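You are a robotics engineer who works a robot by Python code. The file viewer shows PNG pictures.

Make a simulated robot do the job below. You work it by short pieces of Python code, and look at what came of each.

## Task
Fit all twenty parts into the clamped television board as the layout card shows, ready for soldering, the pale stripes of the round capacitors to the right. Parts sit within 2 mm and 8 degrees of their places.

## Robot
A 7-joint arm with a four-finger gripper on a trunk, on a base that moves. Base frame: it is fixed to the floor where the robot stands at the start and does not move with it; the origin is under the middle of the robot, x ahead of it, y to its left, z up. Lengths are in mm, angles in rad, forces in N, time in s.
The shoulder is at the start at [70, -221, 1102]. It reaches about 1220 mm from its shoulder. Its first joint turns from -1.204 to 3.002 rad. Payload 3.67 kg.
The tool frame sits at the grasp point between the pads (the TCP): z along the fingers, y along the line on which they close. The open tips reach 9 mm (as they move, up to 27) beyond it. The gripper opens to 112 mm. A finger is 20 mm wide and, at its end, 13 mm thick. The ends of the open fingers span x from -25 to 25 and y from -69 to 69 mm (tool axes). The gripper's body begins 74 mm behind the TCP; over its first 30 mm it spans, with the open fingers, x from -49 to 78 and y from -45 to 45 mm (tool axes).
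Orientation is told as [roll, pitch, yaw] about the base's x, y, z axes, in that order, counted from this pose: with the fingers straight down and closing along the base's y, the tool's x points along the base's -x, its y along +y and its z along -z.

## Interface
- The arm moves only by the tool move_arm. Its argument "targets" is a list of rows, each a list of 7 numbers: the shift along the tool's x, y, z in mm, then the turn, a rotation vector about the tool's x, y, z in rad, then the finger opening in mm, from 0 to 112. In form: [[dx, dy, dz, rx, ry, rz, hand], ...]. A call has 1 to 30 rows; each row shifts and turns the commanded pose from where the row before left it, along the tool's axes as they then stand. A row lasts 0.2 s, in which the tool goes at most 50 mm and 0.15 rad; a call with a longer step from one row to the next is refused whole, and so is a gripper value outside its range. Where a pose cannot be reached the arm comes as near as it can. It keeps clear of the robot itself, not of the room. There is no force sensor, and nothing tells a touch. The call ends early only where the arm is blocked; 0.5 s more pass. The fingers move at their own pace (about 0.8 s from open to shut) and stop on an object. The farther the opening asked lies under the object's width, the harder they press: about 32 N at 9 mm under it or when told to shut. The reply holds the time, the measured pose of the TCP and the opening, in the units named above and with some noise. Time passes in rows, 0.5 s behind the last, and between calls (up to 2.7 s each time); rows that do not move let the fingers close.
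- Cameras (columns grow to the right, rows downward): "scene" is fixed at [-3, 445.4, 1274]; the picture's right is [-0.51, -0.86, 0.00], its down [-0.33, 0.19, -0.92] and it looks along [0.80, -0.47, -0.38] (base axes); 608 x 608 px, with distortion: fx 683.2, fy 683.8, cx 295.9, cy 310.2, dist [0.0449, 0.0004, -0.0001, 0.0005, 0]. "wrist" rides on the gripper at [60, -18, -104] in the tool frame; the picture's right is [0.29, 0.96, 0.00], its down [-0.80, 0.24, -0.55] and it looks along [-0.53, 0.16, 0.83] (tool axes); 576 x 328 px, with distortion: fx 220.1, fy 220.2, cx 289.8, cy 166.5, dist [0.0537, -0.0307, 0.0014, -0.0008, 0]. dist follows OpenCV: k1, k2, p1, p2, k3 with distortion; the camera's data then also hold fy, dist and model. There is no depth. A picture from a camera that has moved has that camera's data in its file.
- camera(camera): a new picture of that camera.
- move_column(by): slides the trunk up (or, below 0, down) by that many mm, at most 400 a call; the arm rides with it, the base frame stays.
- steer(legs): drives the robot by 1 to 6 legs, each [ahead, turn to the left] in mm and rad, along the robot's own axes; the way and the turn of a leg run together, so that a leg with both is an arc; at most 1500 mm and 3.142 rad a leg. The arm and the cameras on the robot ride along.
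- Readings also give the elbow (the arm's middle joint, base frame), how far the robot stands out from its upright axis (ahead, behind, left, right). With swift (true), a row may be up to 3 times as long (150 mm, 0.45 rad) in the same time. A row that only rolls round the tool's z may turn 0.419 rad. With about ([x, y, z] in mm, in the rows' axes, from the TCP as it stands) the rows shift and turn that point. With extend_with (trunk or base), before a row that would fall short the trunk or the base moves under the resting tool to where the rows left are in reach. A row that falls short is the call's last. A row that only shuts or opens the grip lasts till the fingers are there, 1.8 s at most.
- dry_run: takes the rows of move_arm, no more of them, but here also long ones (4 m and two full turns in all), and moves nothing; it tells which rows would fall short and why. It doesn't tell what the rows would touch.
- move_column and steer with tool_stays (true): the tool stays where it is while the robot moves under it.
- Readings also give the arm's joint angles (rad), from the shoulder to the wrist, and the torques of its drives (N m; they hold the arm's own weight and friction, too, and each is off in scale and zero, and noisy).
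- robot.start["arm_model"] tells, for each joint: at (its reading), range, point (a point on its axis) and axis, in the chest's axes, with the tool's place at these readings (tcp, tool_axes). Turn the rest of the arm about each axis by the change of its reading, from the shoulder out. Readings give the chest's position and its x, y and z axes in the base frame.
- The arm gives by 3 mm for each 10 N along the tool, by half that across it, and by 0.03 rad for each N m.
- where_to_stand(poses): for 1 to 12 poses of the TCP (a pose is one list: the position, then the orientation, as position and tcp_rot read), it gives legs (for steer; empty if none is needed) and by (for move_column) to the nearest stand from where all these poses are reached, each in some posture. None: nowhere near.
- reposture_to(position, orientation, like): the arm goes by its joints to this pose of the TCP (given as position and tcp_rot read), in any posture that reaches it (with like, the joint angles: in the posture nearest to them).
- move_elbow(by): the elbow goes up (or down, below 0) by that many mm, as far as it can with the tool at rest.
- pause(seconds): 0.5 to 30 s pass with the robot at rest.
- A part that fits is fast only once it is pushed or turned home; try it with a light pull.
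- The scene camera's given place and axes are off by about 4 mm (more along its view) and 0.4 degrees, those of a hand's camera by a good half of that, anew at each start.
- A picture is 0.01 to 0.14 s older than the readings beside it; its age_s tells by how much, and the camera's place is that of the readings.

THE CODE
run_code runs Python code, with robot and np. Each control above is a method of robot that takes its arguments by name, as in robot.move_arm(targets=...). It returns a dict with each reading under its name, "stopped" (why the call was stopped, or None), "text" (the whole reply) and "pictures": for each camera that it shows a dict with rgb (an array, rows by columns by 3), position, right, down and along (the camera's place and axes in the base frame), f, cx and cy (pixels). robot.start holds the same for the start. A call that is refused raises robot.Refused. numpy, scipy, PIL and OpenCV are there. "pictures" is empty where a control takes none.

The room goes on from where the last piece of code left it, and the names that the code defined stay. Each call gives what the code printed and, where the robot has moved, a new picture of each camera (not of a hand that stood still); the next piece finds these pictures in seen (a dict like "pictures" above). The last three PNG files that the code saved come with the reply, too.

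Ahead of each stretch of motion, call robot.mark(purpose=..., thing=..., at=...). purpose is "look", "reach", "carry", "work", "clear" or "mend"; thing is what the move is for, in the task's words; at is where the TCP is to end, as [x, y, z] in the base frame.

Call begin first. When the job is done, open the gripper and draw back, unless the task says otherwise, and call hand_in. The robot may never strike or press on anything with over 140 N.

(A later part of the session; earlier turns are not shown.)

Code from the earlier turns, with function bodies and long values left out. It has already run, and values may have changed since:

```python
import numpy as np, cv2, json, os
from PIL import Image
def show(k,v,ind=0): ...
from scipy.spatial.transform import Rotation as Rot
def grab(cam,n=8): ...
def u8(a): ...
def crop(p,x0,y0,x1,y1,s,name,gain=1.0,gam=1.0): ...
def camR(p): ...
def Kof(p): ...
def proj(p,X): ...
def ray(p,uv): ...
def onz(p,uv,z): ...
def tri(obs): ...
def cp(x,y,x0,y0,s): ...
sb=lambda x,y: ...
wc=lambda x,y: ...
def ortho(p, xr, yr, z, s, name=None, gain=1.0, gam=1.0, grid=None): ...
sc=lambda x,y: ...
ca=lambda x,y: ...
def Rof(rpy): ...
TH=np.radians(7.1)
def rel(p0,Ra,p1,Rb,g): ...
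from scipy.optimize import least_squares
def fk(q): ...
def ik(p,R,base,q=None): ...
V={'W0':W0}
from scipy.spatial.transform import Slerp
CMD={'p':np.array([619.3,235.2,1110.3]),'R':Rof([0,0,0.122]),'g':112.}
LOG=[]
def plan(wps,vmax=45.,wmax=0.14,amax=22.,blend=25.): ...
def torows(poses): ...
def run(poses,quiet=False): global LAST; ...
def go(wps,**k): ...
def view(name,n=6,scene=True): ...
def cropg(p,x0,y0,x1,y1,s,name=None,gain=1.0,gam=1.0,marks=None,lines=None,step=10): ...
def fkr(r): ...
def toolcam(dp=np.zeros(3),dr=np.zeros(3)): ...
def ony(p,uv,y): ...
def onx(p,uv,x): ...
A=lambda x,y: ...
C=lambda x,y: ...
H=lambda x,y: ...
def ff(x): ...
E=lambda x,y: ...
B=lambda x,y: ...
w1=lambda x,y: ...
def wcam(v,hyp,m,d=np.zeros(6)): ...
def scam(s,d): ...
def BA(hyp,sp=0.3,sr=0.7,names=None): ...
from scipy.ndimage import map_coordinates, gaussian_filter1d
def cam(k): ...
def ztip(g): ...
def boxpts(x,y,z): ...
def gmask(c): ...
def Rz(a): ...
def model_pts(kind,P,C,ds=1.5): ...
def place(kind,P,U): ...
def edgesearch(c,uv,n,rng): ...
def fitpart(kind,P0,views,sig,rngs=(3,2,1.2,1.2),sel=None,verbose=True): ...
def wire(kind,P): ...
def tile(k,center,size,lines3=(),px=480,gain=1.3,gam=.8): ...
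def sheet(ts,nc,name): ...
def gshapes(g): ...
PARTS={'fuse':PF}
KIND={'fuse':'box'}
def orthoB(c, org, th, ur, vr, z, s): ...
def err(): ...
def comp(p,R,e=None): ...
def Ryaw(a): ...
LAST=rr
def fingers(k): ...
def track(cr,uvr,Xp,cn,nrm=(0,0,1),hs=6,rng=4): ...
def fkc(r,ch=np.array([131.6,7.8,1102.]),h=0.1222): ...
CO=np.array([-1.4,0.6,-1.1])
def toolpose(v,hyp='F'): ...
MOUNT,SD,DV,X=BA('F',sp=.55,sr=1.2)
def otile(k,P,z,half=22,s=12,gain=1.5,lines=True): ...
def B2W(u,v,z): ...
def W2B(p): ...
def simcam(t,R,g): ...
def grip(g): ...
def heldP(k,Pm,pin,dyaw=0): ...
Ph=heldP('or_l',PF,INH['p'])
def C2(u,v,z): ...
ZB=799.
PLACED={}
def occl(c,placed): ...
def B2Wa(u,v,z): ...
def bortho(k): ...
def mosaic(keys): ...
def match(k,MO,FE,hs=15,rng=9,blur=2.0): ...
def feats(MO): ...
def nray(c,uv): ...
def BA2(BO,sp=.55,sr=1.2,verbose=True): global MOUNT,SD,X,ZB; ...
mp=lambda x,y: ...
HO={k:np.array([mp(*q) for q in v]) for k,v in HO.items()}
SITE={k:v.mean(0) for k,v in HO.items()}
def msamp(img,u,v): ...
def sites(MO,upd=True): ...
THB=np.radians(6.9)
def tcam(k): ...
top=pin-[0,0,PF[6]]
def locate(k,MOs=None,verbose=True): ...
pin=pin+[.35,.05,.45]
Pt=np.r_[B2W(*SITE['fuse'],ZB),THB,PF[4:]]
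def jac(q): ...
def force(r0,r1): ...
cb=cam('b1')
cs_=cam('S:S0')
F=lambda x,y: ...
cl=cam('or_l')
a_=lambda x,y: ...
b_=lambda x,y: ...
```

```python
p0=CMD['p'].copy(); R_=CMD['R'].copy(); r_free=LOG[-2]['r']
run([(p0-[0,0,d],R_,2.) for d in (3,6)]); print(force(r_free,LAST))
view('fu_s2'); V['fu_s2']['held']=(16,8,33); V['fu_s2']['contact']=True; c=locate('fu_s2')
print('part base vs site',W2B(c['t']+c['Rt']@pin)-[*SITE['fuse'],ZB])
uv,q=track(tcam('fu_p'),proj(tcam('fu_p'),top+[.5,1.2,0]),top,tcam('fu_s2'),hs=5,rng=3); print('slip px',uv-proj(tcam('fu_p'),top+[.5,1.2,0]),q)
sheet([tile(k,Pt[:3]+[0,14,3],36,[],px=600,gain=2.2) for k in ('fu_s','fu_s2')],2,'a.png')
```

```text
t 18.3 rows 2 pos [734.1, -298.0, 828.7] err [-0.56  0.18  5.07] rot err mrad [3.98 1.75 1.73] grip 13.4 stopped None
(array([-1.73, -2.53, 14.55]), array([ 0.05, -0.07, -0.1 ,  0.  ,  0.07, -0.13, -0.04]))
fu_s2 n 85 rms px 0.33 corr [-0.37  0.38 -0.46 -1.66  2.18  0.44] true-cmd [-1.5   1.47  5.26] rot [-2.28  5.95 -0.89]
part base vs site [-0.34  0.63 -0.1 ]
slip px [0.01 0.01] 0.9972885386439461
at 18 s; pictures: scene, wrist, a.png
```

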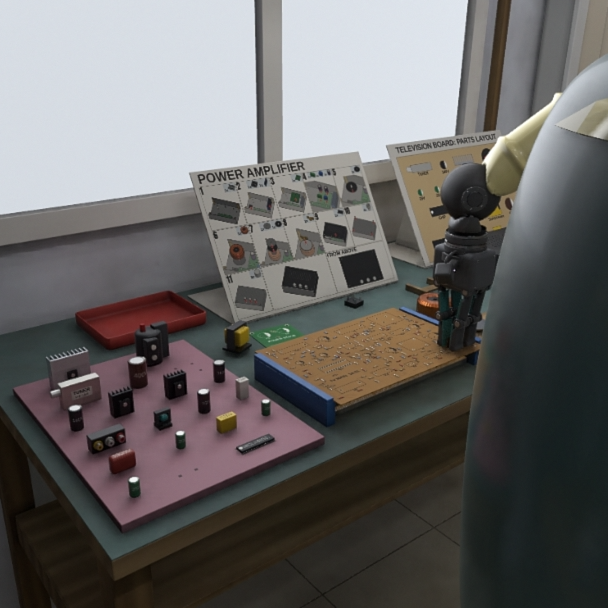

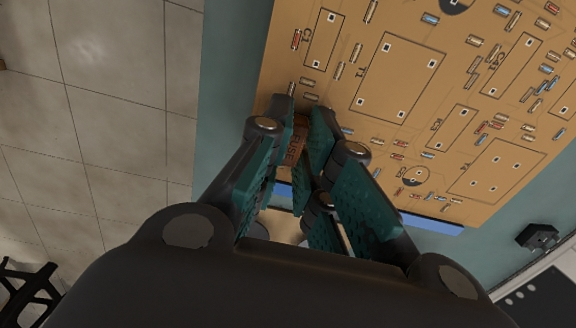

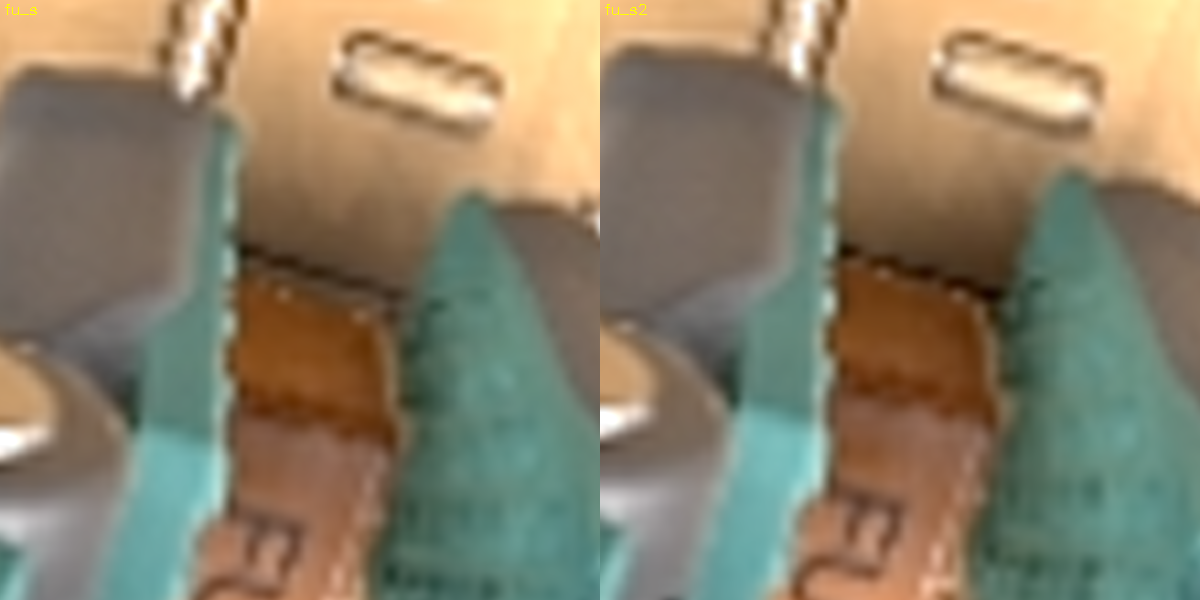

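```python
run([(CMD['p']-[0,0,2.5],R_,2.)]); print(force(r_free,LAST))
view('fu_s3'); V['fu_s3']['held']=(16,8,33); V['fu_s3']['contact']=True; c=locate('fu_s3')
print('part base vs site',W2B(c['t']+c['Rt']@pin)-[*SITE['fuse'],ZB])
uv,q=track(tcam('fu_p'),proj(tcam('fu_p'),top+[.5,1.2,0]),top,tcam('fu_s3'),hs=5,rng=3); print('slip px',uv-proj(tcam('fu_p'),top+[.5,1.2,0]),q)
for n in ('trafo','IC3','yellow'):
    Xq=B2W(*HO[n][0],ZB); u=proj(cam('fu_s2'),Xq); print(n,track(cam('fu_s2'),u,Xq,dict(cam('fu_s2'),rgb=V['fu_s3']['rgb']),hs=7,rng=2)[0]-u)
```

```text
t 18.7 rows 1 pos [734.1, -298.0, 828.7] err [-0.56  0.18  7.57] rot err mrad [3.1  0.63 1.73] grip 13.4 stopped None
(array([-3.06, -3.65, 22.72]), array([ 0.02, -0.12, -0.08, -0.02,  0.13, -0.08, -0.04]))
fu_s3 n 86 rms px 0.32 corr [-0.43  0.4  -0.42 -2.29  1.93  0.28] true-cmd [-1.56  1.54  7.8 ] rot [-3.89  4.56 -1.05]
part base vs site [-0.35  0.65 -0.06]
slip px [0.01 0.01] 0.9964870256026512
trafo [-0.    0.01]
IC3 [-0.03 -0.01]
yellow [0.01 0.01]
at 19 s; pictures: scene, wrist
```

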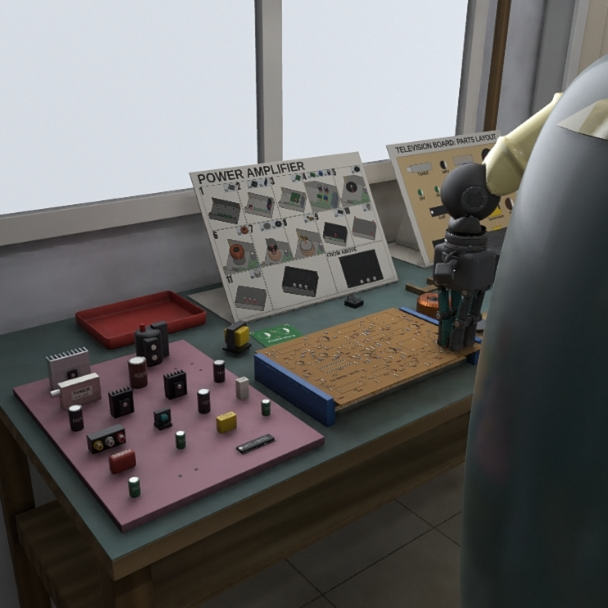

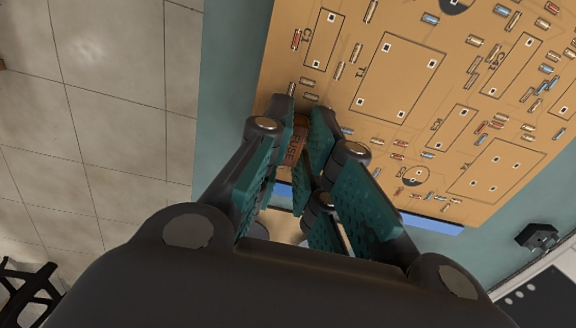

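```python
PLACED['fuse']=np.r_[B2W(*SITE['fuse'],ZB),THB,12,29,18]
BK=['b1','b2','b3','fu_p','fu_s2','W1','W0','S:S0']
for it in range(2):
    MO,den=mosaic(BK); FE=feats(MO); BO={k:match(k,MO,FE,blur=2. if k[0] in'bf' else 3.) for k in BK}; BA2(BO)
MO,den=mosaic(BK); FE=feats(MO); HO['C23']=np.array([[24.2,-134.5],[24.2,-142.]]); SITE['C23']=HO['C23'].mean(0)
import io,contextlib
def resite(skip=()):
    with contextlib.redirect_stdout(io.StringIO()) as o: ST=sites(MO)
    for k,(h,o_) in ST.items():
        if k in skip: continue
        n=o_ if h is None else (h+o_)/2; print(k,n-SITE[k],'' if h is None else h-o_,end=' | '); 
        if k in HO: HO[k]=HO[k]+n-HO[k].mean(0)
        SITE[k]=n
    print()
resite(skip=('brown',))
ZM=769.3
NOM=dict(yellow=(11,25,22),white=(11,15,32),red=(12,31,24),driver=(17,21,27),chip=(17.5,53,4),sink1=(14,29,36),sink2=(14,29,36),tuner=(14,55,39),wide=(17,57,51),jacks=(15,46,22),green1=(12,12,21),green2=(12,12,21),green3=(12,12,21),blk1=(17,17,32),blk2=(17,17,32),blk3=(17,17,32),brown=(26.5,26.5,42))
VS=['or_h','or_g','S:S0','W0','W1']
for k in NOM:
    P=PARTS[k].copy(); P[2]=ZM; P[3]=THB; P[6]=PARTS[k][2]+PARTS[k][6]-ZM
    if k not in('red','driver'): P[4:6]=NOM[k][:2]
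    print('%-7s'%k,end=''); PARTS[k]=fitpart(KIND[k],P,VS,[2,2,.1,.02,.5,.5,2],rngs=(2,1.5,1.2,1.2))
del PARTS['fuse']
for k,P in PARTS.items(): print(k,W2B(P[:3])[:2],end='; ')
print(X['flyred'],X['knobU'],W2B(X['flyred']),W2B(X['knobU']),W2B(X['hole']))
sheet([tile('fu_p',cam('fu_p')['t']+[0,0,-10],90,fingers('fu_p'),px=700,gain=1.8),tile('or_g',[975,137,800],110,px=700,gain=2.5),tile('S:S0',[975,137,800],110,px=700,gain=2.5),tile('W1',[975,137,800],110,px=700,gain=2.5)],2,'a.png')
```

```text
code24:27: RuntimeWarning: overflow encountered in power
  a,ok,J=bortho(k); w=np.minimum(cv2.distanceTransform(ok.astype(np.uint8),cv2.DIST_L2,3)/12,1)*J**4
code24:27: RuntimeWarning: invalid value encountered in multiply
  a,ok,J=bortho(k); w=np.minimum(cv2.distanceTransform(ok.astype(np.uint8),cv2.DIST_L2,3)/12,1)*J**4
n 600 rms 0.47 mount [ 0.99 -1.92  1.09  0.71 -5.22  0.89] +- [0.23 0.2  0.57 0.95 1.13 1.06] tips [ 8.95 26.18] scene [-1.   -6.38 -0.65 -5.05 -3.16 -2.08] ZB 797.52 +- 0.65
n 611 rms 0.47 mount [ 0.99 -1.92  1.09  0.76 -5.21  0.83] +- [0.23 0.2  0.57 0.95 1.13 1.06] tips [ 8.95 26.19] scene [-1.41 -6.41 -0.72 -5.18 -3.31 -1.83] ZB 797.55 +- 0.65
tuner [-0.05  0.04] [-0.01 -0.12] | C22 [0.01 0.04] [0.05 0.04] | wide [ 0.03 -0.  ] [-0.04  0.05] | fly [ 0.04 -0.01] [0.12 0.03] | C11 [-0.07 -0.  ] [ 0.05 -0.09] | C12 [-0.02  0.01] [-0.03  0.11] | driver [0.03 0.02] [0.06 0.04] | red [-0.   -0.05] [0.09 0.09] | IC3 [ 0.07 -0.04] [0.05 0.08] | C23 [ 0.02 -0.05] [0.08 0.09] | C13 [0.01 0.01] [0.1  0.19] | C21 [ 0.05 -0.06] [-0.09  0.06] | trafo [ 0.07 -0.11] [0.08 0.09] | jacks [ 0.02 -0.03] [ 0.14 -0.01] | IC2 [ 0.02 -0.03] [0.08 0.09] | white [ 0.02 -0.03] [-0.02 -0.06] | yellow [ 0.1  -0.14] [0.05 0.07] | fuse [ 0.18 -0.06] [0.01 0.03] | chip [-0.02 -0.03]  | 
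yellow   xyz [734.77 112.07 769.22] yaw 6.3 dims [11.75 25.33 20.96] rms 0.31 n [52, 95, 95, 95]
white    xyz [801.88  55.07 769.26] yaw 6.4 dims [11.92 15.18 30.24] rms 0.32 n [91, 91]
red      xyz [716.02 260.82 768.1 ] yaw 6.9 dims [ 6.15 31.23 25.03] rms 0.56 n [100, 100, 104, 104, 104]
driver   xyz [784.2  184.45 767.48] yaw 6.8 dims [ 8.11 20.79 28.65] rms 0.69 n [12, 61, 92, 87, 92]
chip     xyz [680.98  95.14 769.34] yaw 6.9 dims [17.33 50.95  3.87] rms 0.51 n [59, 43, 138, 138, 138]
sink1    xyz [847.28 221.5  769.26] yaw 7.8 dims [13.86 29.81 35.84] rms 0.39 n [130, 115, 130, 130, 130]
sink2    xyz [857.67 137.24 769.35] yaw 6.5 dims [13.68 29.35 35.  ] rms 0.34 n [33, 12, 130, 130, 130]
tuner    xyz [906.02 263.9  769.28] yaw 7.7 dims [15.34 55.5  37.8 ] rms 0.33 n [84, 188, 188, 178]
wide     xyz [970.76 260.68 769.44] yaw 5.7 dims [13.1  55.44 49.58] rms 0.65 n [26, 204, 82, 186]
jacks    xyz [777.   263.29 769.36] yaw 7.6 dims [15.09 45.87 21.7 ] rms 0.36 n [138, 138, 148, 148, 148]
green1   xyz [661.47 264.24 769.18] yaw 6.9 dims [11.64 12.   19.37] rms 0.54 n [40, 27, 48, 48, 48]
green2   xyz [726.34 181.78 769.33] yaw 6.9 dims [11.79 12.   19.92] rms 0.46 n [50, 50, 50]
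green3   xyz [742.76  47.37 769.45] yaw 6.9 dims [11.74 12.   20.13] rms 0.42 n [19, 50, 50]
blk1     xyz [839.78 286.33 769.44] yaw 6.9 dims [17.13 17.   30.36] rms 0.41 n [75, 75, 75, 75]
blk2     xyz [794.85 119.27 769.34] yaw 6.9 dims [16.84 17.   30.29] rms 0.37 n [75, 75, 75]
blk3     xyz [868.25  62.26 769.3 ] yaw 6.9 dims [17.3  17.   30.89] rms 0.29 n [76, 17]
brown    xyz [916.13 174.57 770.16] yaw 6.9 dims [26.45 26.5  40.92] rms 0.46 n [109, 109, 109, 109, 109]
yellow [-21.55 273.83]; white [ 38.   208.98]; red [-21.77 423.76]; driver [ 36.45 339.55]; chip [-77.02 263.68]; sink1 [103.62 368.52]; sink2 [103.52 283.62]; tuner [167.15 403.34]; wide [230.99 392.13]; jacks [ 39.05 418.67]; green1 [-75.48 433.9 ]; green2 [-21.3  344.06]; green3 [-21.61 208.64]; blk1 [104.19 433.78]; blk2 [ 38.96 273.55]; blk3 [104.75 207.9 ]; brown [166.15 313.43]; [978.93 142.57 839.69] [954.46 135.03 807.91] [224.51 273.92 839.69] [199.3  269.46 807.91] [179.59 243.58 770.13]
at 19 s; pictures: a.png
```

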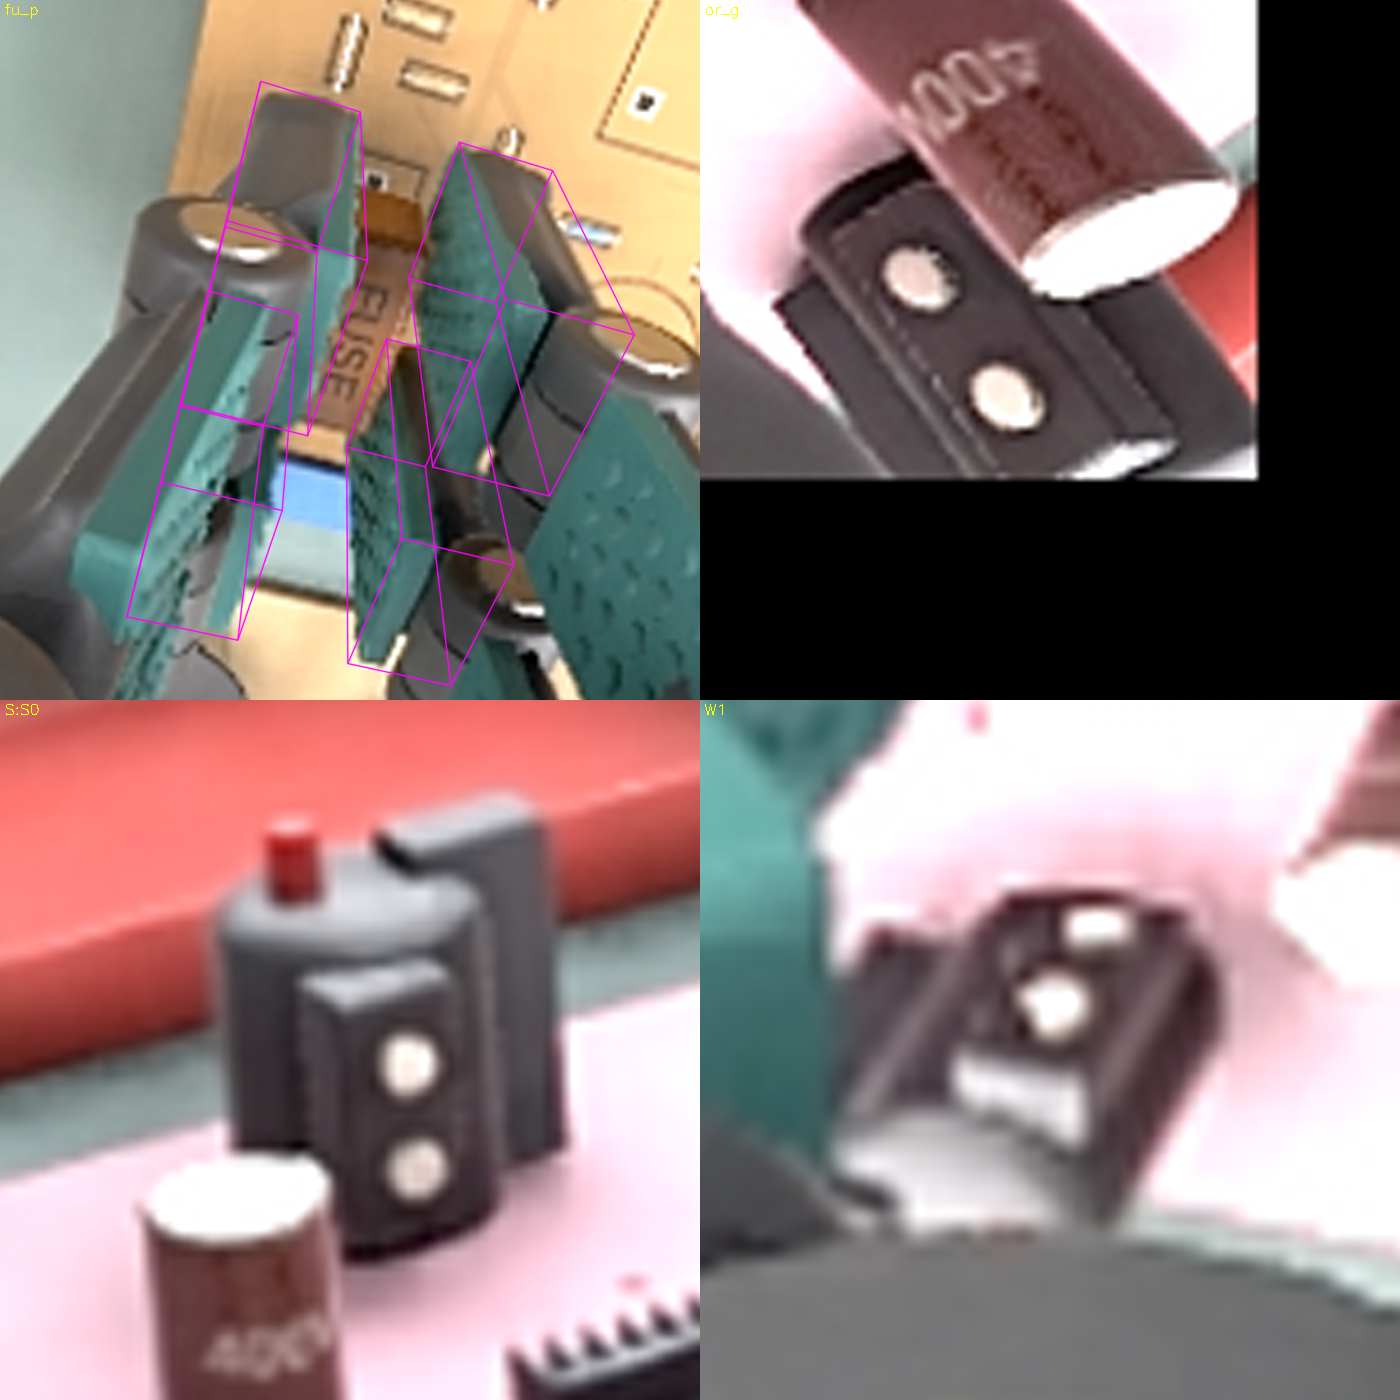

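```python
_bortho=bortho
def bortho(k):
    a,ok,J=_bortho(k); return a,ok,np.clip(np.nan_to_num(J),0,3)*ok
MO,den=mosaic(BK); FE=feats(MO)
PARTS['red'][4:]=[12,31,24]; PARTS['red'][2]=ZM; PARTS['driver'][4:]=[17,21,28]; PARTS['driver'][2]=ZM
PARTS['fly']=np.r_[B2W(231,268,ZM),THB,44,48,62]; KIND['fly']='box'
PARTS['trafo']=np.r_[968,-18,765.5,np.radians(29),35,40,41]; KIND['trafo']='box'
EXTRA=dict(sink1=[(-10,0,0,6,16,27)],sink2=[(-10,0,0,6,16,27)],wide=[(-11,0,0,6,16,27)],jacks=[(-12,0,4,9,42,18)],tuner=[(0,34,24,10,14,34)],fly=[(-26,0,0,12,22,54),(0,-27,0,14,12,67),(0,6,60,10,10,72)])
NAME={}  # site -> part
def boxes(n,P):
    out=[(P[:3]+[0,0,P[6]/2],P[3],np.array([P[4],P[5],P[6]])/2,n)]
    for (du,dv,z0,d,l,z1) in EXTRA.get(NAME.get(n,n),[]): out.append((P[:3]+Rz(P[3])@[du,dv,(z0+z1)/2],P[3],np.array([d,l,z1-z0])/2,n))
    return out
def obstacles(skip=()):
    o=[]
    for d in (PARTS,PLACED):
        for n,P in d.items():
            if n not in skip: o+=boxes(n,P)
    return o
def gpts(g):
    zt=ztip(g); h=g/2; P=[]
    for sy in (1,-1):
        P+=[[x,sy*y,z] for x in (-25,-20,-15,-10,-5,5,10,15,20,25) for y in (h,h+6.5,h+13) for z in (zt,zt-10,zt-20,zt-30)]
        P+=[[x,sy*y,z] for x in np.linspace(-27,27,7) for y in (h+1,h+20) for z in (zt-38,zt-50)]
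    P+=[[x,y,-74] for x in np.linspace(-49,78,9) for y in np.linspace(-45,45,7)]
    return np.array(P,float)
def clear(poses,skip=(),held=None,fixed=True):
    obs=obstacles(skip); prev=(CMD['p'],CMD['R'],CMD['g']); res={}
    if fixed: obs=obs+[(B2W(0,-16,ZB-20),TH,np.array([106,170,20.]),'board'),(B2W(80,320,ZM-6),TH,np.array([195,145,6.]),'mat')]
    for ps in poses:
        for f in np.linspace(0,1,6)[1:]:
            t=prev[0]*(1-f)+ps[0]*f+CO; G_=gpts(ps[2] if held is None else held[0]); 
            if held is not None: G_=np.r_[G_,held[1]]
            W_=t+G_@ps[1].T
            for c_,a,hs,n in obs:
                if np.linalg.norm(c_-t)>np.linalg.norm(hs)+140: continue
                q=np.abs((W_-c_)@Rz(a))-hs; d=(np.linalg.norm(np.maximum(q,0),axis=1)+np.minimum(q.max(1),0)).min(); res[n]=min(res.get(n,99),d)
        prev=ps
    return {n:round(float(d),1) for n,d in sorted(res.items(),key=lambda x:x[1]) if d<15}
ROFF=Rot.from_rotvec([2e-3,2e-3,1.5e-3]).as_matrix()
def Rcmd(a): return ROFF.T@Ryaw(a)
EM=np.array([-1.9,0.6,-1.9]); EB=np.array([-1.05,1.0,-1.85])
def withcmd(fn,pose):
    old=dict(CMD); CMD['p'],CMD['R'],CMD['g']=np.array(pose[0],float),pose[1],pose[2]
    try: return fn()
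    finally: CMD.update(old)
def plan_next(n,tip,gopen,grel,unload,zc,dv=0.,du=0.,yaw=None,zup=None):
    """let go, rise, cross, come down round part n"""
    P=PARTS[n]; yaw=THB if yaw is None else yaw; R1=Rcmd(yaw); tgt=P[:3]+Rz(yaw)@[du,dv,tip+ztip(gopen)]; pc=tgt-EM
    p1=CMD['p']+[0,0,unload]; pre=[(p1,CMD['R'],CMD['g']),(p1,CMD['R'],float(grel))]
    zu=zc if zup is None else zup
    rest=withcmd(lambda:plan([(np.r_[p1[:2],p1[2]+min(22,(zu-p1[2])/2)],CMD['R'],grel),(np.r_[p1[:2],zu],CMD['R'],grel),(np.r_[pc[:2],zc],R1,gopen),(pc+[0,0,min(22,(zc-pc[2])/2)],R1,gopen),(pc,R1,gopen)],amax=16,blend=40),pre[-1])
    return pre,rest,tgt
def do_next(n,thing,pre,rest,tgt,placed_thing):
    robot.mark(purpose='clear',thing=placed_thing,at=(rest[2][0]+CO).tolist()); run(pre[:2],quiet=True) if False else None
    robot.mark(purpose='clear',thing=placed_thing,at=(pre[-1][0]+CO).tolist()); run(pre,quiet=True)
    robot.mark(purpose='reach',thing=thing,at=tgt.tolist()); run(rest)
pre,rest,tgt=plan_next('blk3',14,30,24,7.5,885)
print(len(rest),tgt,clear(pre+rest)); print(robot.dry_run(targets=torows(pre+rest))['text'])
for p_ in rest: print(W2B(p_[0]),round(p_[2],1))
```

```text
15 [868.25  62.26 809.8 ] {'fuse': -5.2, 'board': -2.7, 'blk3': 5.8, 'mat': 14.7}
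every row is in reach
[ -72.37 -133.26  837.46] 24.0
[ -72.37 -133.26  861.03] 24.0
[ -65.65 -120.48  884.88] 24.2
[-46.43 -83.92 885.  ] 24.9
[-27.16 -47.26 885.  ] 25.5
[ -7.88 -10.6  885.  ] 26.2
[ 11.39  26.07 885.  ] 26.8
[ 30.67  62.73 885.  ] 27.5
[ 49.95  99.39 885.  ] 28.1
[ 69.22 136.06 885.  ] 28.7
[ 88.5  172.72 885.  ] 29.4
[104.15 202.49 877.22] 30.0
[106.56 207.07 844.1 ] 30.0
[106.56 207.07 820.54] 30.0
[106.56 207.07 811.7 ] 30.0
at 19 s; pictures: scene, wrist
```

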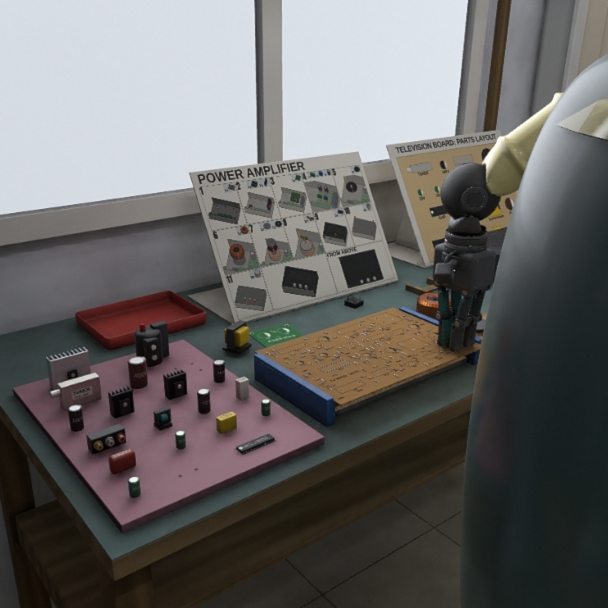

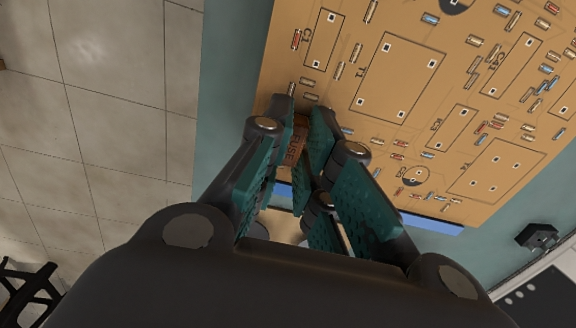

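```python
def archpts(p0,p1,zc,h0,h1,rx=90.):
    p0=np.array(p0,float);p1=np.array(p1,float); d=p1[:2]-p0[:2]; L=np.linalg.norm(d); d=d/L; rx=min(rx,L/2); t=np.linspace(0,np.pi/2,40)
    za=min(p0[2]+h0,zc-1); zb=min(p1[2]+h1,zc-1)
    s=np.r_[0,rx*(1-np.cos(t)),L-rx+rx*np.sin(t),L]; z=np.r_[p0[2],za+(zc-za)*np.sin(t),zb+(zc-zb)*np.cos(t),p1[2]]
    return np.c_[p0[:2]+s[:,None]*d,z],s/L
def arch(p1,R1,g1,zc,h0,h1,rx=90.,vmax=48.,a0=11.,a1=10.,start=None):
    p0,R0_,g0=(CMD['p'],CMD['R'],CMD['g']) if start is None else start
    Pp,fr=archpts(p0,p1,zc,h0,h1,rx); S=np.r_[0,np.cumsum(np.linalg.norm(np.diff(Pp,axis=0),axis=1)+1e-9)]; N=2; sl=Slerp([0,1],Rot.from_matrix(np.array([R0_,R1])))
    while True:
        v=np.array([min(vmax,a0*(i+.7),a1*(N-i-.4)) for i in range(N)])
        if v.sum()>=S[-1]: break
        N+=1
    out=[]
    for s in np.cumsum(v)*S[-1]/v.sum():
        f=float(np.clip(np.interp(s,S,fr),0,1)); fg=np.clip((f-.1)/.6,0,1); out.append((np.array([np.interp(s,S,Pp[:,k]) for k in range(3)]),sl(f).as_matrix(),float(g0+(g1-g0)*fg)))
    return out
def plan_next(n,tip,gopen,grel,unload,zc,h0=18,h1=25,dv=0.,du=0.,yaw=None,rx=90):
    P=PARTS[n]; yaw=THB if yaw is None else yaw; tgt=P[:3]+Rz(yaw)@[du,dv,tip+ztip(gopen)]
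    p1=CMD['p']+[0,0,unload]; pre=[(p1,CMD['R'],CMD['g']),(p1,CMD['R'],float(grel))]
    rest=arch(tgt-EM,Rcmd(yaw),gopen,zc,h0,h1,rx=rx,start=pre[-1])
    print(len(rest),'rows; clearances',withcmd(lambda:clear(rest),pre[-1]))
    return pre,rest,tgt
def do_next(thing,placed_thing,pre,rest,tgt):
    robot.mark(purpose='clear',thing=placed_thing,at=(pre[-1][0]+CO).tolist()); run(pre,quiet=True); print('released, opening',LAST['grip_width'])
    robot.mark(purpose='reach',thing=thing,at=tgt.tolist()); run(rest)
def at_grasp(n,key,dims=None,sig=(3,3,.01,.08,.3,.3,.3),extra=()):
    view(key); c=cam(key); P=PARTS[n].copy()
    if dims is not None: P[4:]=dims
    P=fitpart(KIND[n],P,[key]+list(extra),sig,rngs=(4,2.5,1.5,1.2)); pin=c['Rt'].T@(P[:3]-c['t']); print('moved vs map',P[:3]-PARTS[n][:3],'in tool',pin,'yaw vs tool',np.degrees(P[3]-np.arctan2(c['Rt'][1,1],c['Rt'][0,1])).round(1),'true-cmd',c['t']-CMD['p'])
    hf=max(22,int(P[5]/2+10)); s=int(600/(2*hf)); o=otile(key,P,P[2]+P[6],half=hf,s=s,gain=1.8); o=cv2.resize(o,(600,600))
    sheet([tile(key,P[:3]+[0,0,P[6]/2],max(60,P[5]*1.7),wire(KIND[n],P),px=600,gain=2),o,tile(key,P[:3]+[0,0,P[6]/2],max(60,P[5]*1.7),px=600,gain=2.5,gam=.65),tile('S:'+key,P[:3]+[0,0,P[6]/2],120,wire(KIND[n],P),px=600)],2,'a.png')
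    return P,pin
pre,rest,tgt=plan_next('blk3',14,30,24,8,880)
do_next('black 160V capacitor','fuse',pre,rest,tgt)
Pg,pin=at_grasp('blk3','k3_g')
sheet([tile('S:k3_g',PLACED['fuse'][:3]+[0,0,9],70,wire('box',PLACED['fuse']),px=500),tile('S:k3_g',PLACED['fuse'][:3]+[0,0,9],70,px=500)],2,'b.png')
```

```text
14 rows; clearances {'board': 5.2, 'fuse': 5.4, 'blk3': 5.8, 'mat': 14.7}
released, opening 24.3
t 22.7 rows 14 pos [867.1, 63.7, 812.0] err [-3.05  2.04  0.3 ] rot err mrad [1.76 3.99 1.87] grip 29.2 stopped None
  xyz [867.14  63.05 769.3 ] yaw 6.9 dims [16.6 17.  29.4] rms 0.62 n [72]
moved vs map [-1.11  0.8  -0.  ] in tool [-0.63 -0.56 41.79] yaw vs tool 0.0 true-cmd [-2.39  2.15 -0.62]
at 23 s; pictures: scene, wrist, a.png, b.png
```

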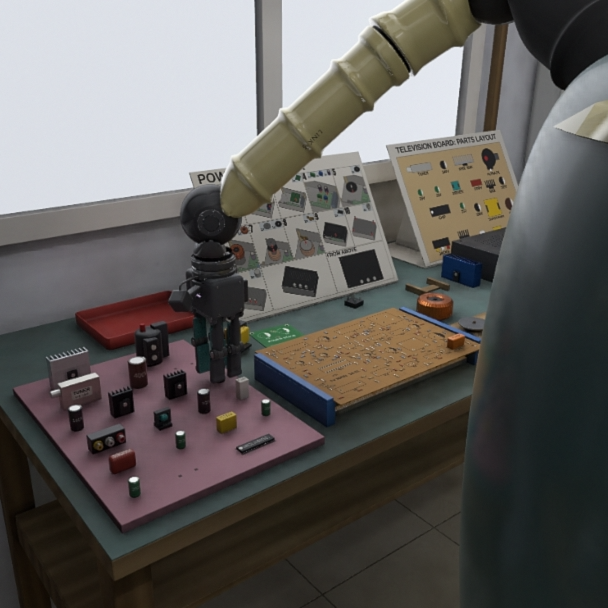

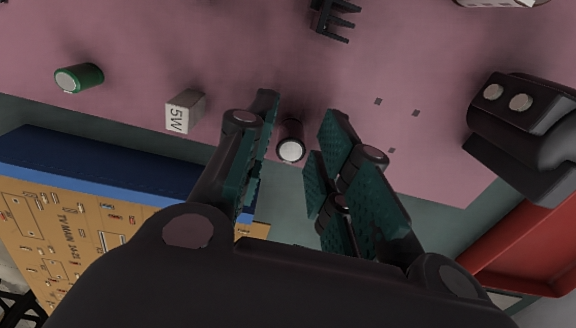

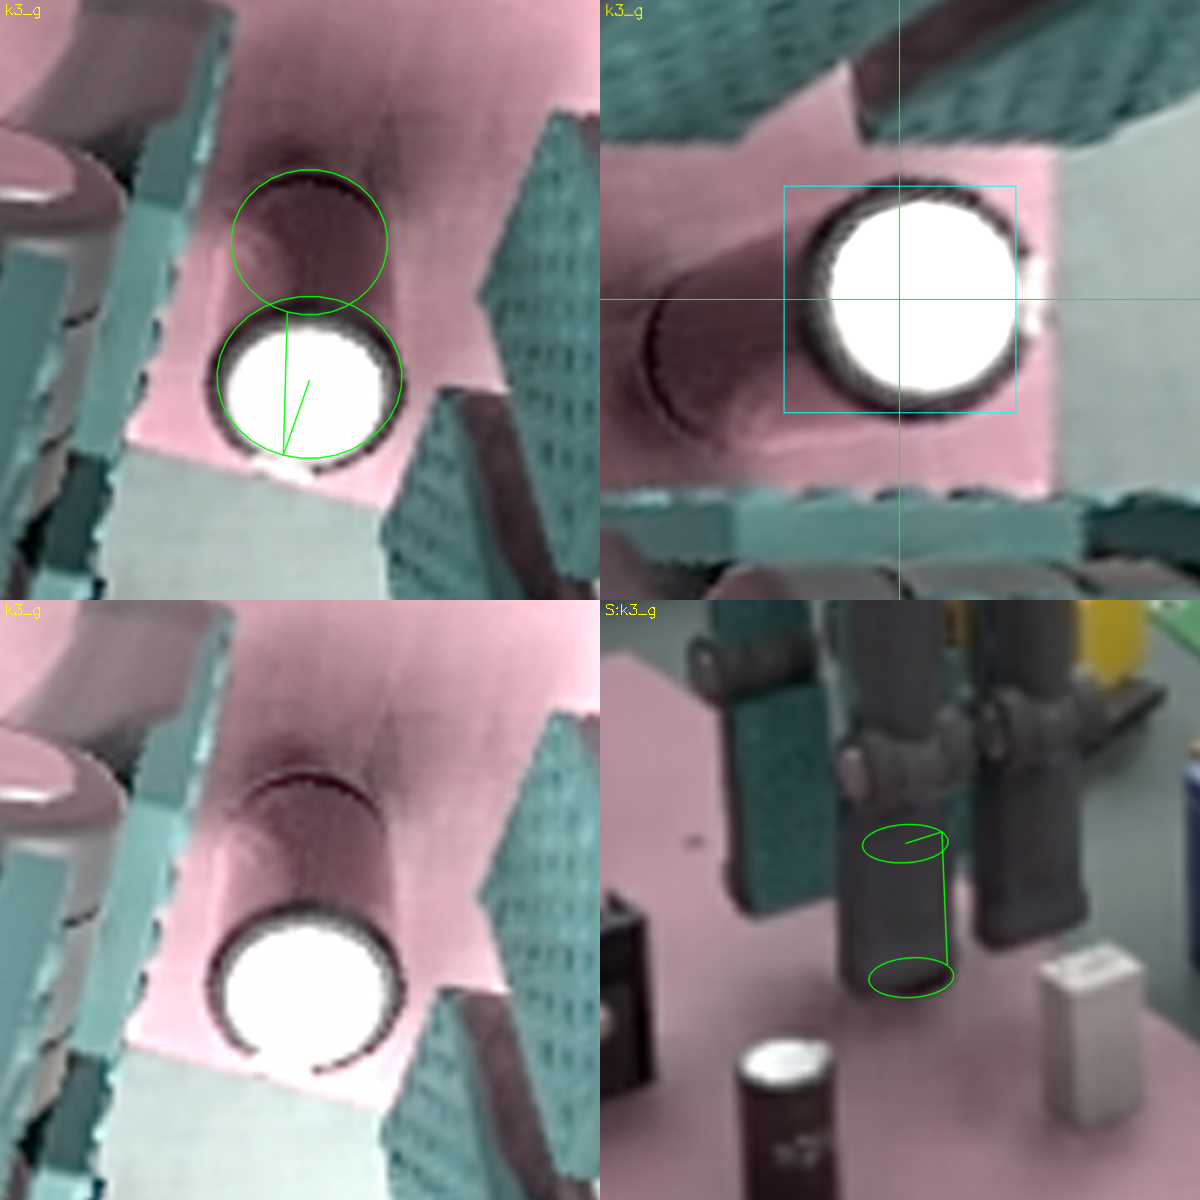

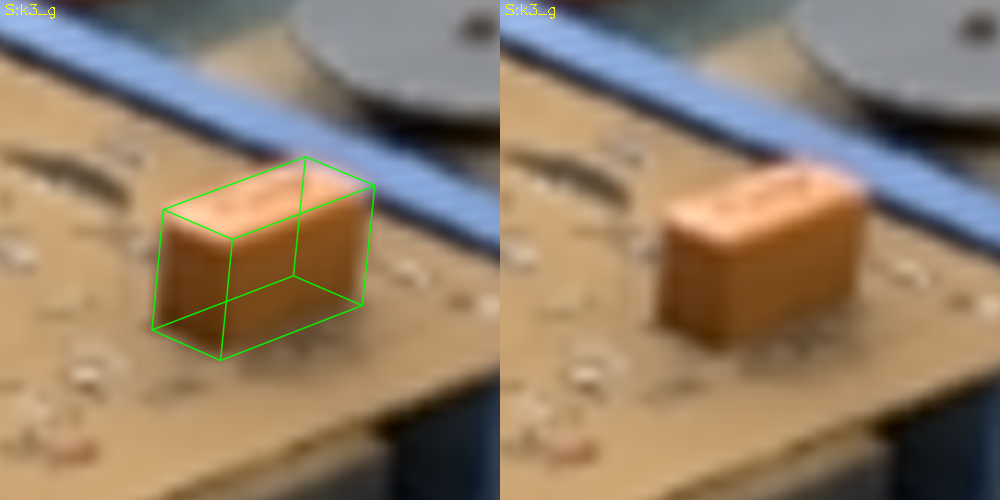

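```python
def disc(c,ctr,r0,yaw,rng=2.5,sector=None,free_r=True):
    """centre of the bright lid on the plane z=ctr[2] (any frame with z along the can) and the stripe's angle"""
    ctr=np.array(ctr,float); g=c['rgb'].mean(2); a=np.radians(np.arange(0,360,5.)); r=r0; mk=c.get('mask')
    sm=lambda Xw:(lambda u:map_coordinates(g,[u[...,1],u[...,0]],order=1))(proj(c,Xw))
    dirs=np.c_[np.cos(a+yaw),np.sin(a+yaw),0*a]; use=np.abs((a-1.5*np.pi+np.pi)%(2*np.pi)-np.pi)>.55
    if sector is not None: use&=sector(np.degrees(a))
    for rg in (rng,1.2,.8):
        ts=r+np.arange(-rg,rg+.01,.05); pr=sm(ctr+dirs[:,None,:]*ts[None,:,None]); d=-gaussian_filter1d(pr,5,axis=1,order=1,mode='nearest'); rr=ts[d.argmax(1)]; Q=(ctr+dirs*rr[:,None])[use]
        s=least_squares(lambda x:np.r_[(np.linalg.norm(Q[:,:2]-x[:2],axis=1)-x[2])/.12,(x[2]-r0)/(1 if free_r else .01)],[*ctr[:2],r],loss='cauchy'); ctr[:2]=s.x[:2]; r=s.x[2]
    b=np.radians(np.arange(-60,60.1,1)); dd=np.c_[np.cos(b+yaw-np.pi/2),np.sin(b+yaw-np.pi/2),0*b]; pr=np.mean([sm(ctr+dd*r*f) for f in (1.12,1.17,1.22)],0); w=np.clip((pr-np.percentile(pr,30))/(pr.max()-np.percentile(pr,30))-.35,0,.4)
    return ctr,r,np.degrees((w*b).sum()/w.sum()),np.median(np.abs(s.fun[:-1]))*.12
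c=locate('k3_g')
for k in ('blk1','blk2','blk3'): PARTS[k][4:]=[18,18,32]; PARTS[k][2]=ZM
for k in ('green1','green2','green3'): PARTS[k][4:]=[13,13,21]; PARTS[k][2]=ZM
PARTS['brown'][4:]=[27.5,27.5,43]; PARTS['brown'][2]=ZM
ct,r_,sa,e_=disc(c,[867.3,62.5,ZM+32],6.8,THB); print(ct,r_,sa,e_,'in tool',c['Rt'].T@(ct-c['t']))
for k,n,r0 in (('or_h','blk1',6.8),('or_l','blk1',6.8),('or_l','green1',5),('or_g','green1',5),('k3_g','green3',5),('or_h','brown',10.5),('or_g','brown',10.5)):
    print(k,n,disc(cam(k),PARTS[n][:3]+[0,0,PARTS[n][6]],r0,THB,rng=1.5))
print('holes',[W2B(onz(c,np.array(u),ZM)) for u in ((378.,101.5),(416.,113.),(391.5,150.))],W2B(X['hole']))
print(tri([(cam('S:S0'),sb(1096,312)),(c,proj(c,ct))]))
```

```text
k3_g n 25 rms px 0.30 corr [-0.5   0.26  0.27 -0.34  0.36  0.91] true-cmd [-2.89  2.41 -0.34] rot [-1.92  3.72  0.58]
[866.54  62.77 801.3 ] 6.74064113596556 0.028115691342400592 0.054254808201126714 in tool [-1.18 -0.83 10.06]
or_h blk1 (array([839.63, 285.8 , 801.3 ]), np.float64(6.760968897898541), np.float64(1.0461513276839622), np.float64(0.09843377863099345))
or_l blk1 (array([838.39, 286.13, 801.3 ]), np.float64(5.8953004750835), np.float64(22.619009351467874), np.float64(0.13301199139985886))
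or_l green1 (array([660.13, 264.54, 790.3 ]), np.float64(4.995561992401931), np.float64(0.515048399962441), np.float64(0.05789686053345555))
or_g green1 (array([660.53, 263.93, 790.3 ]), np.float64(4.947529315021418), np.float64(0.6136666960992999), np.float64(0.09353865516809634))
k3_g green3 (array([742.56,  47.69, 790.3 ]), np.float64(4.902930559417462), np.float64(-0.5632923152831861), np.float64(0.049422273904554004))
or_h brown (array([915.36, 174.74, 812.3 ]), np.float64(10.169423055050421), np.float64(0.6144563832408738), np.float64(0.15207206452947197))
or_g brown (array([914.68, 174.61, 812.3 ]), np.float64(10.658241830418957), np.float64(-6.0776616482823735), np.float64(0.19807829853828451))
holes [array([152.6 , 243.35, 769.3 ]), array([180.73, 243.49, 769.3 ]), array([180.43, 213.64, 769.3 ])] [179.59 243.58 770.13]
(array([866.61,  62.36, 800.94]), [array([-0.11,  0.07]), array([-0.17,  0.3 ])])
at 23 s; pictures: none, as the robot has not moved
```

```python
YC=-0.3
def heldpts(P,pin):
    return pin+boxpts(np.linspace(-P[5]/2,P[5]/2,5),[-P[4]/2,0,P[4]/2],[0,-P[6]/2])+0, pin+boxpts([-P[5]/3,P[5]/3],[0],[8])
def pick_carry(n,site,thing,pin,shift,gclose,gheld,zc,h0=16,h1=10,hover=14,rx=90,dyaw=0.,go_=True):
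    """shift (tool x,y) while still open, close, arch to above the site. pin: base of the part in the tool after the shift"""
    P=PARTS[n]; R_=Rz(dyaw)@CMD['R']; p1=CMD['p']+CMD['R']@[shift[0],shift[1],shift[2] if len(shift)>2 else 0]; pre=[]
    if np.linalg.norm(shift)>.05 or abs(dyaw)>1e-4: pre.append((p1,R_,CMD['g']))
    pre.append((p1,R_,float(gclose)))
    tgt=B2W(*SITE[site],ZB+hover)-Ryaw(THB)@pin
    rest=arch(tgt-EB,Rcmd(THB),gclose,zc,h0,h1,rx=rx,a0=9,start=pre[-1])
    cl=withcmd(lambda:clear(rest[1:],skip=(n,),held=(gheld,np.vstack(heldpts(P,pin)))),rest[0]); print(len(rest),'rows; clearances',cl)
    if not go_: return
    robot.mark(purpose='reach',thing=thing,at=(p1+EM).tolist()); run(pre,quiet=True); print('closed',LAST['grip_width'])
    robot.mark(purpose='carry',thing=thing,at=(tgt-[0,0,hover]).tolist()); run(rest)
    NAME[site]=n; HELD.update(n=n,site=site,thing=thing,P=PARTS.pop(n),pin=np.array(pin,float),kind=KIND[n]); KIND[site]=KIND[n]
HELD={}
def bview(key,contact=False):
    view(key); P=HELD['P']; V[key]['held']=(P[5]/2+2,P[4]/2+1,HELD['pin'][2]+1); V[key]['placed']=list(PLACED); V[key]['contact']=contact; return locate(key)
def offset(c): return W2B(c['t']+c['Rt']@HELD['pin'])-[*SITE[HELD['site']],ZB]
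def showheld(key,name='a.png'):
    P=HELD['P']; Ph=heldP(key,P,HELD['pin']); Pt=np.r_[B2W(*SITE[HELD['site']],ZB),THB,P[4:]]; kd=HELD['kind']; sz=max(60,P[5]*1.7); ce=Ph[:3]+[0,0,P[6]/3]
    L=wire(kd,Ph)+[(wire(kd,Pt)[0],(255,0,255))]
    sheet([tile(key,ce,sz,L,px=600,gain=2),tile(key,ce,sz,px=600,gain=2.5,gam=.65),tile('S:'+key,ce,110,L,px=600),tile('S:'+key,ce,110,px=600)],2,name)
pick_carry('blk3','C23','black 160V capacitor',np.array([0,YC,42.1]),(-1.18,-.53),2,15,878)
c=bview('k3_p'); print('offset',offset(c))
ct,r_,sa,e_=disc(tcam('k3_p'),[0,YC,10.1],6.75,np.pi/2*-1,sector=lambda a:(a>95)&(a<265)); print(ct,r_,sa,e_)
showheld('k3_p')
```

```text
14 rows; clearances {'mat': -0.3, 'board': 6.7}
closed 14.4
t 26.8 rows 14 pos [831.1, -291.2, 855.7] err [-1.37  1.01  0.2 ] rot err mrad [2.63 5.1  1.87] grip 14.4 stopped None
k3_p n 42 rms px 0.30 corr [ 0.57 -0.02 -0.31  0.39 -0.62 -0.06] true-cmd [-1.45  0.96 -0.93] rot [-0.92  3.8  -0.82]
offset [-0.57 -0.01 14.93]
[-0.86  0.3  10.1 ] 6.691614514481482 3.740252767372602 0.06937565598333517
at 27 s; pictures: scene, wrist, a.png
```

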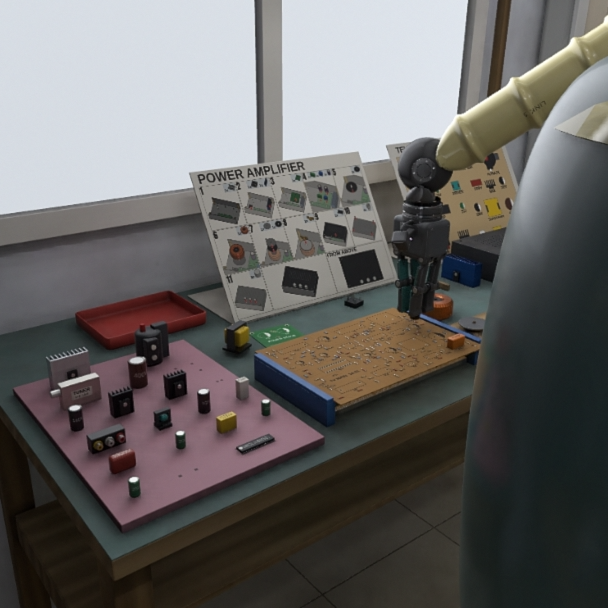

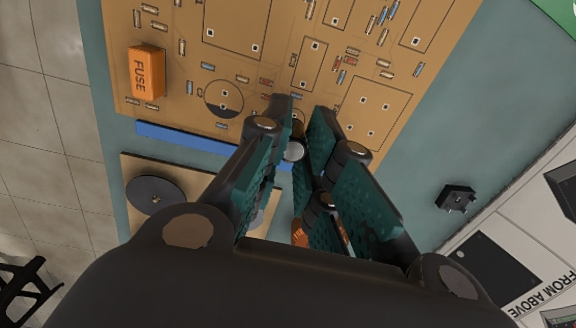

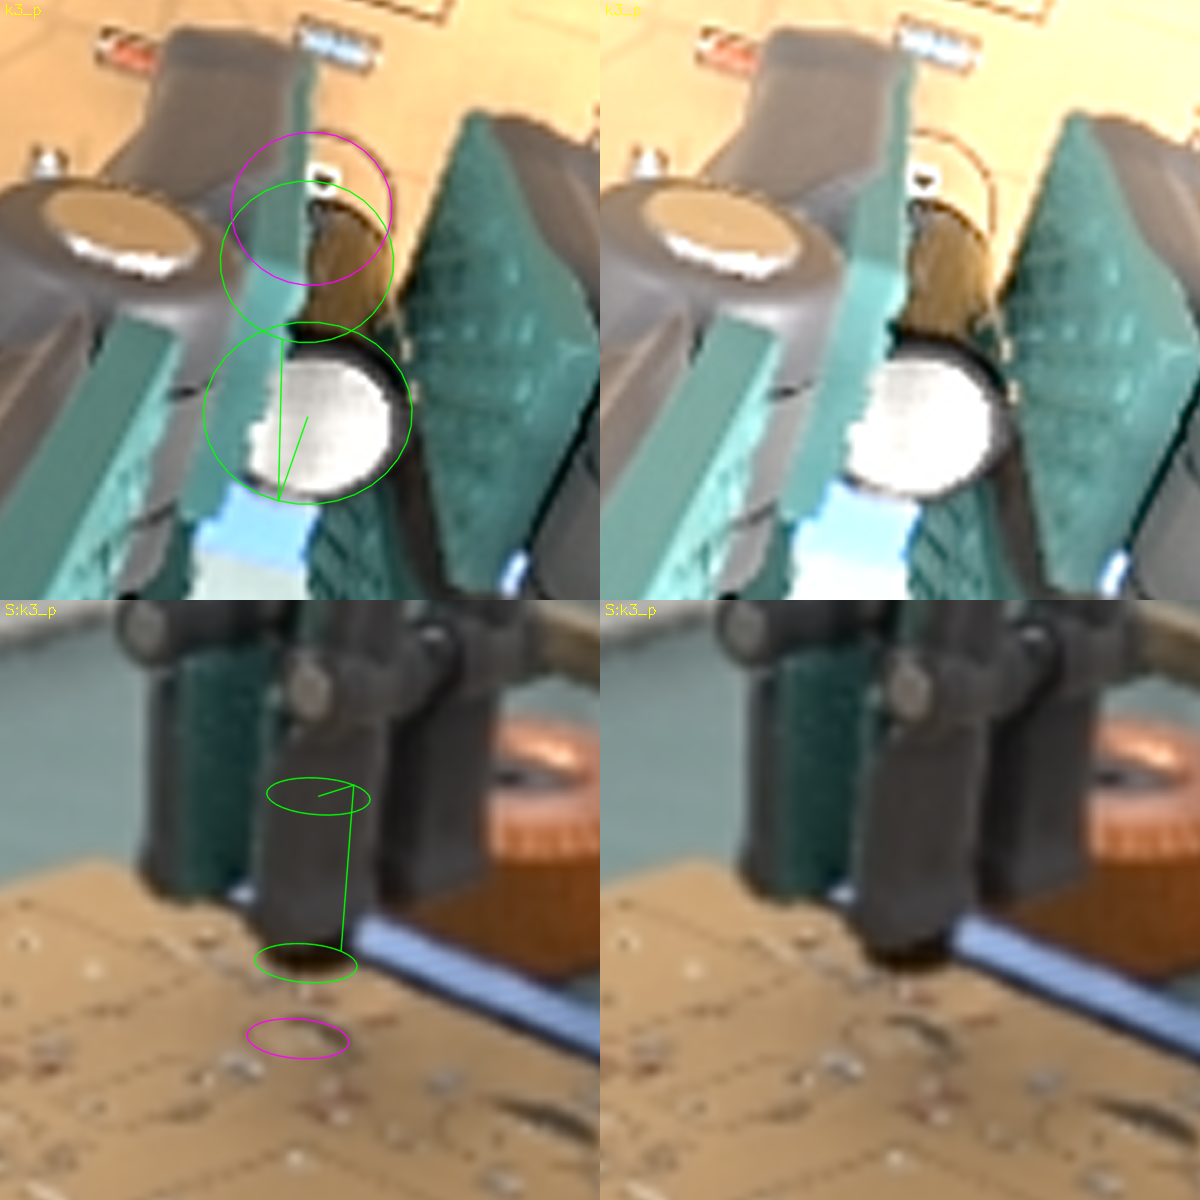

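```python
def tortho(k,ctr,half=14,s=20,gain=1.5,gam=.8):
    c=tcam(k); t=half-(np.arange(int(2*half*s))+.5)/s; Xx,Yy=np.meshgrid(ctr[0]+t,ctr[1]+t); uv=proj(c,np.stack([Xx,Yy,np.full_like(Xx,ctr[2])],-1)).astype(np.float32)
    b=u8(255*np.clip(cv2.remap(c['rgb'].astype(np.float32),uv[...,0],uv[...,1],cv2.INTER_CUBIC)*gain/255,0,1)**gam).copy(); h=int(half*s)
    for q in (0,h+int(half*s*.75)): cv2.line(b,(q,h),(q+int(half*s*.25),h),(0,255,0),1); cv2.line(b,(h,q),(h,q+int(half*s*.25)),(0,255,0),1)
    cv2.putText(b,k,(4,14),0,.5,(255,255,0),1); return b
def circ(b,r,s=20,col=(0,255,0)):
    h=b.shape[0]/2-.5; cv2.circle(b,(int(h*16),int(h*16)),int(r*s*16),col,1,cv2.LINE_AA,4); return b
a0=np.array([-1.18,-.83,10.06]); a1=np.array([-.86,.3,10.1])
sheet([circ(tortho('k3_g',a0,gain=1.1),9),circ(tortho('k3_p',a1),9),circ(tortho('k3_g',a0+[0,0,32],gain=2),8),circ(tortho('k3_p',a1+[0,0,32],gain=2),8)],2,'a.png')
```

```text
at 27 s; pictures: a.png
```

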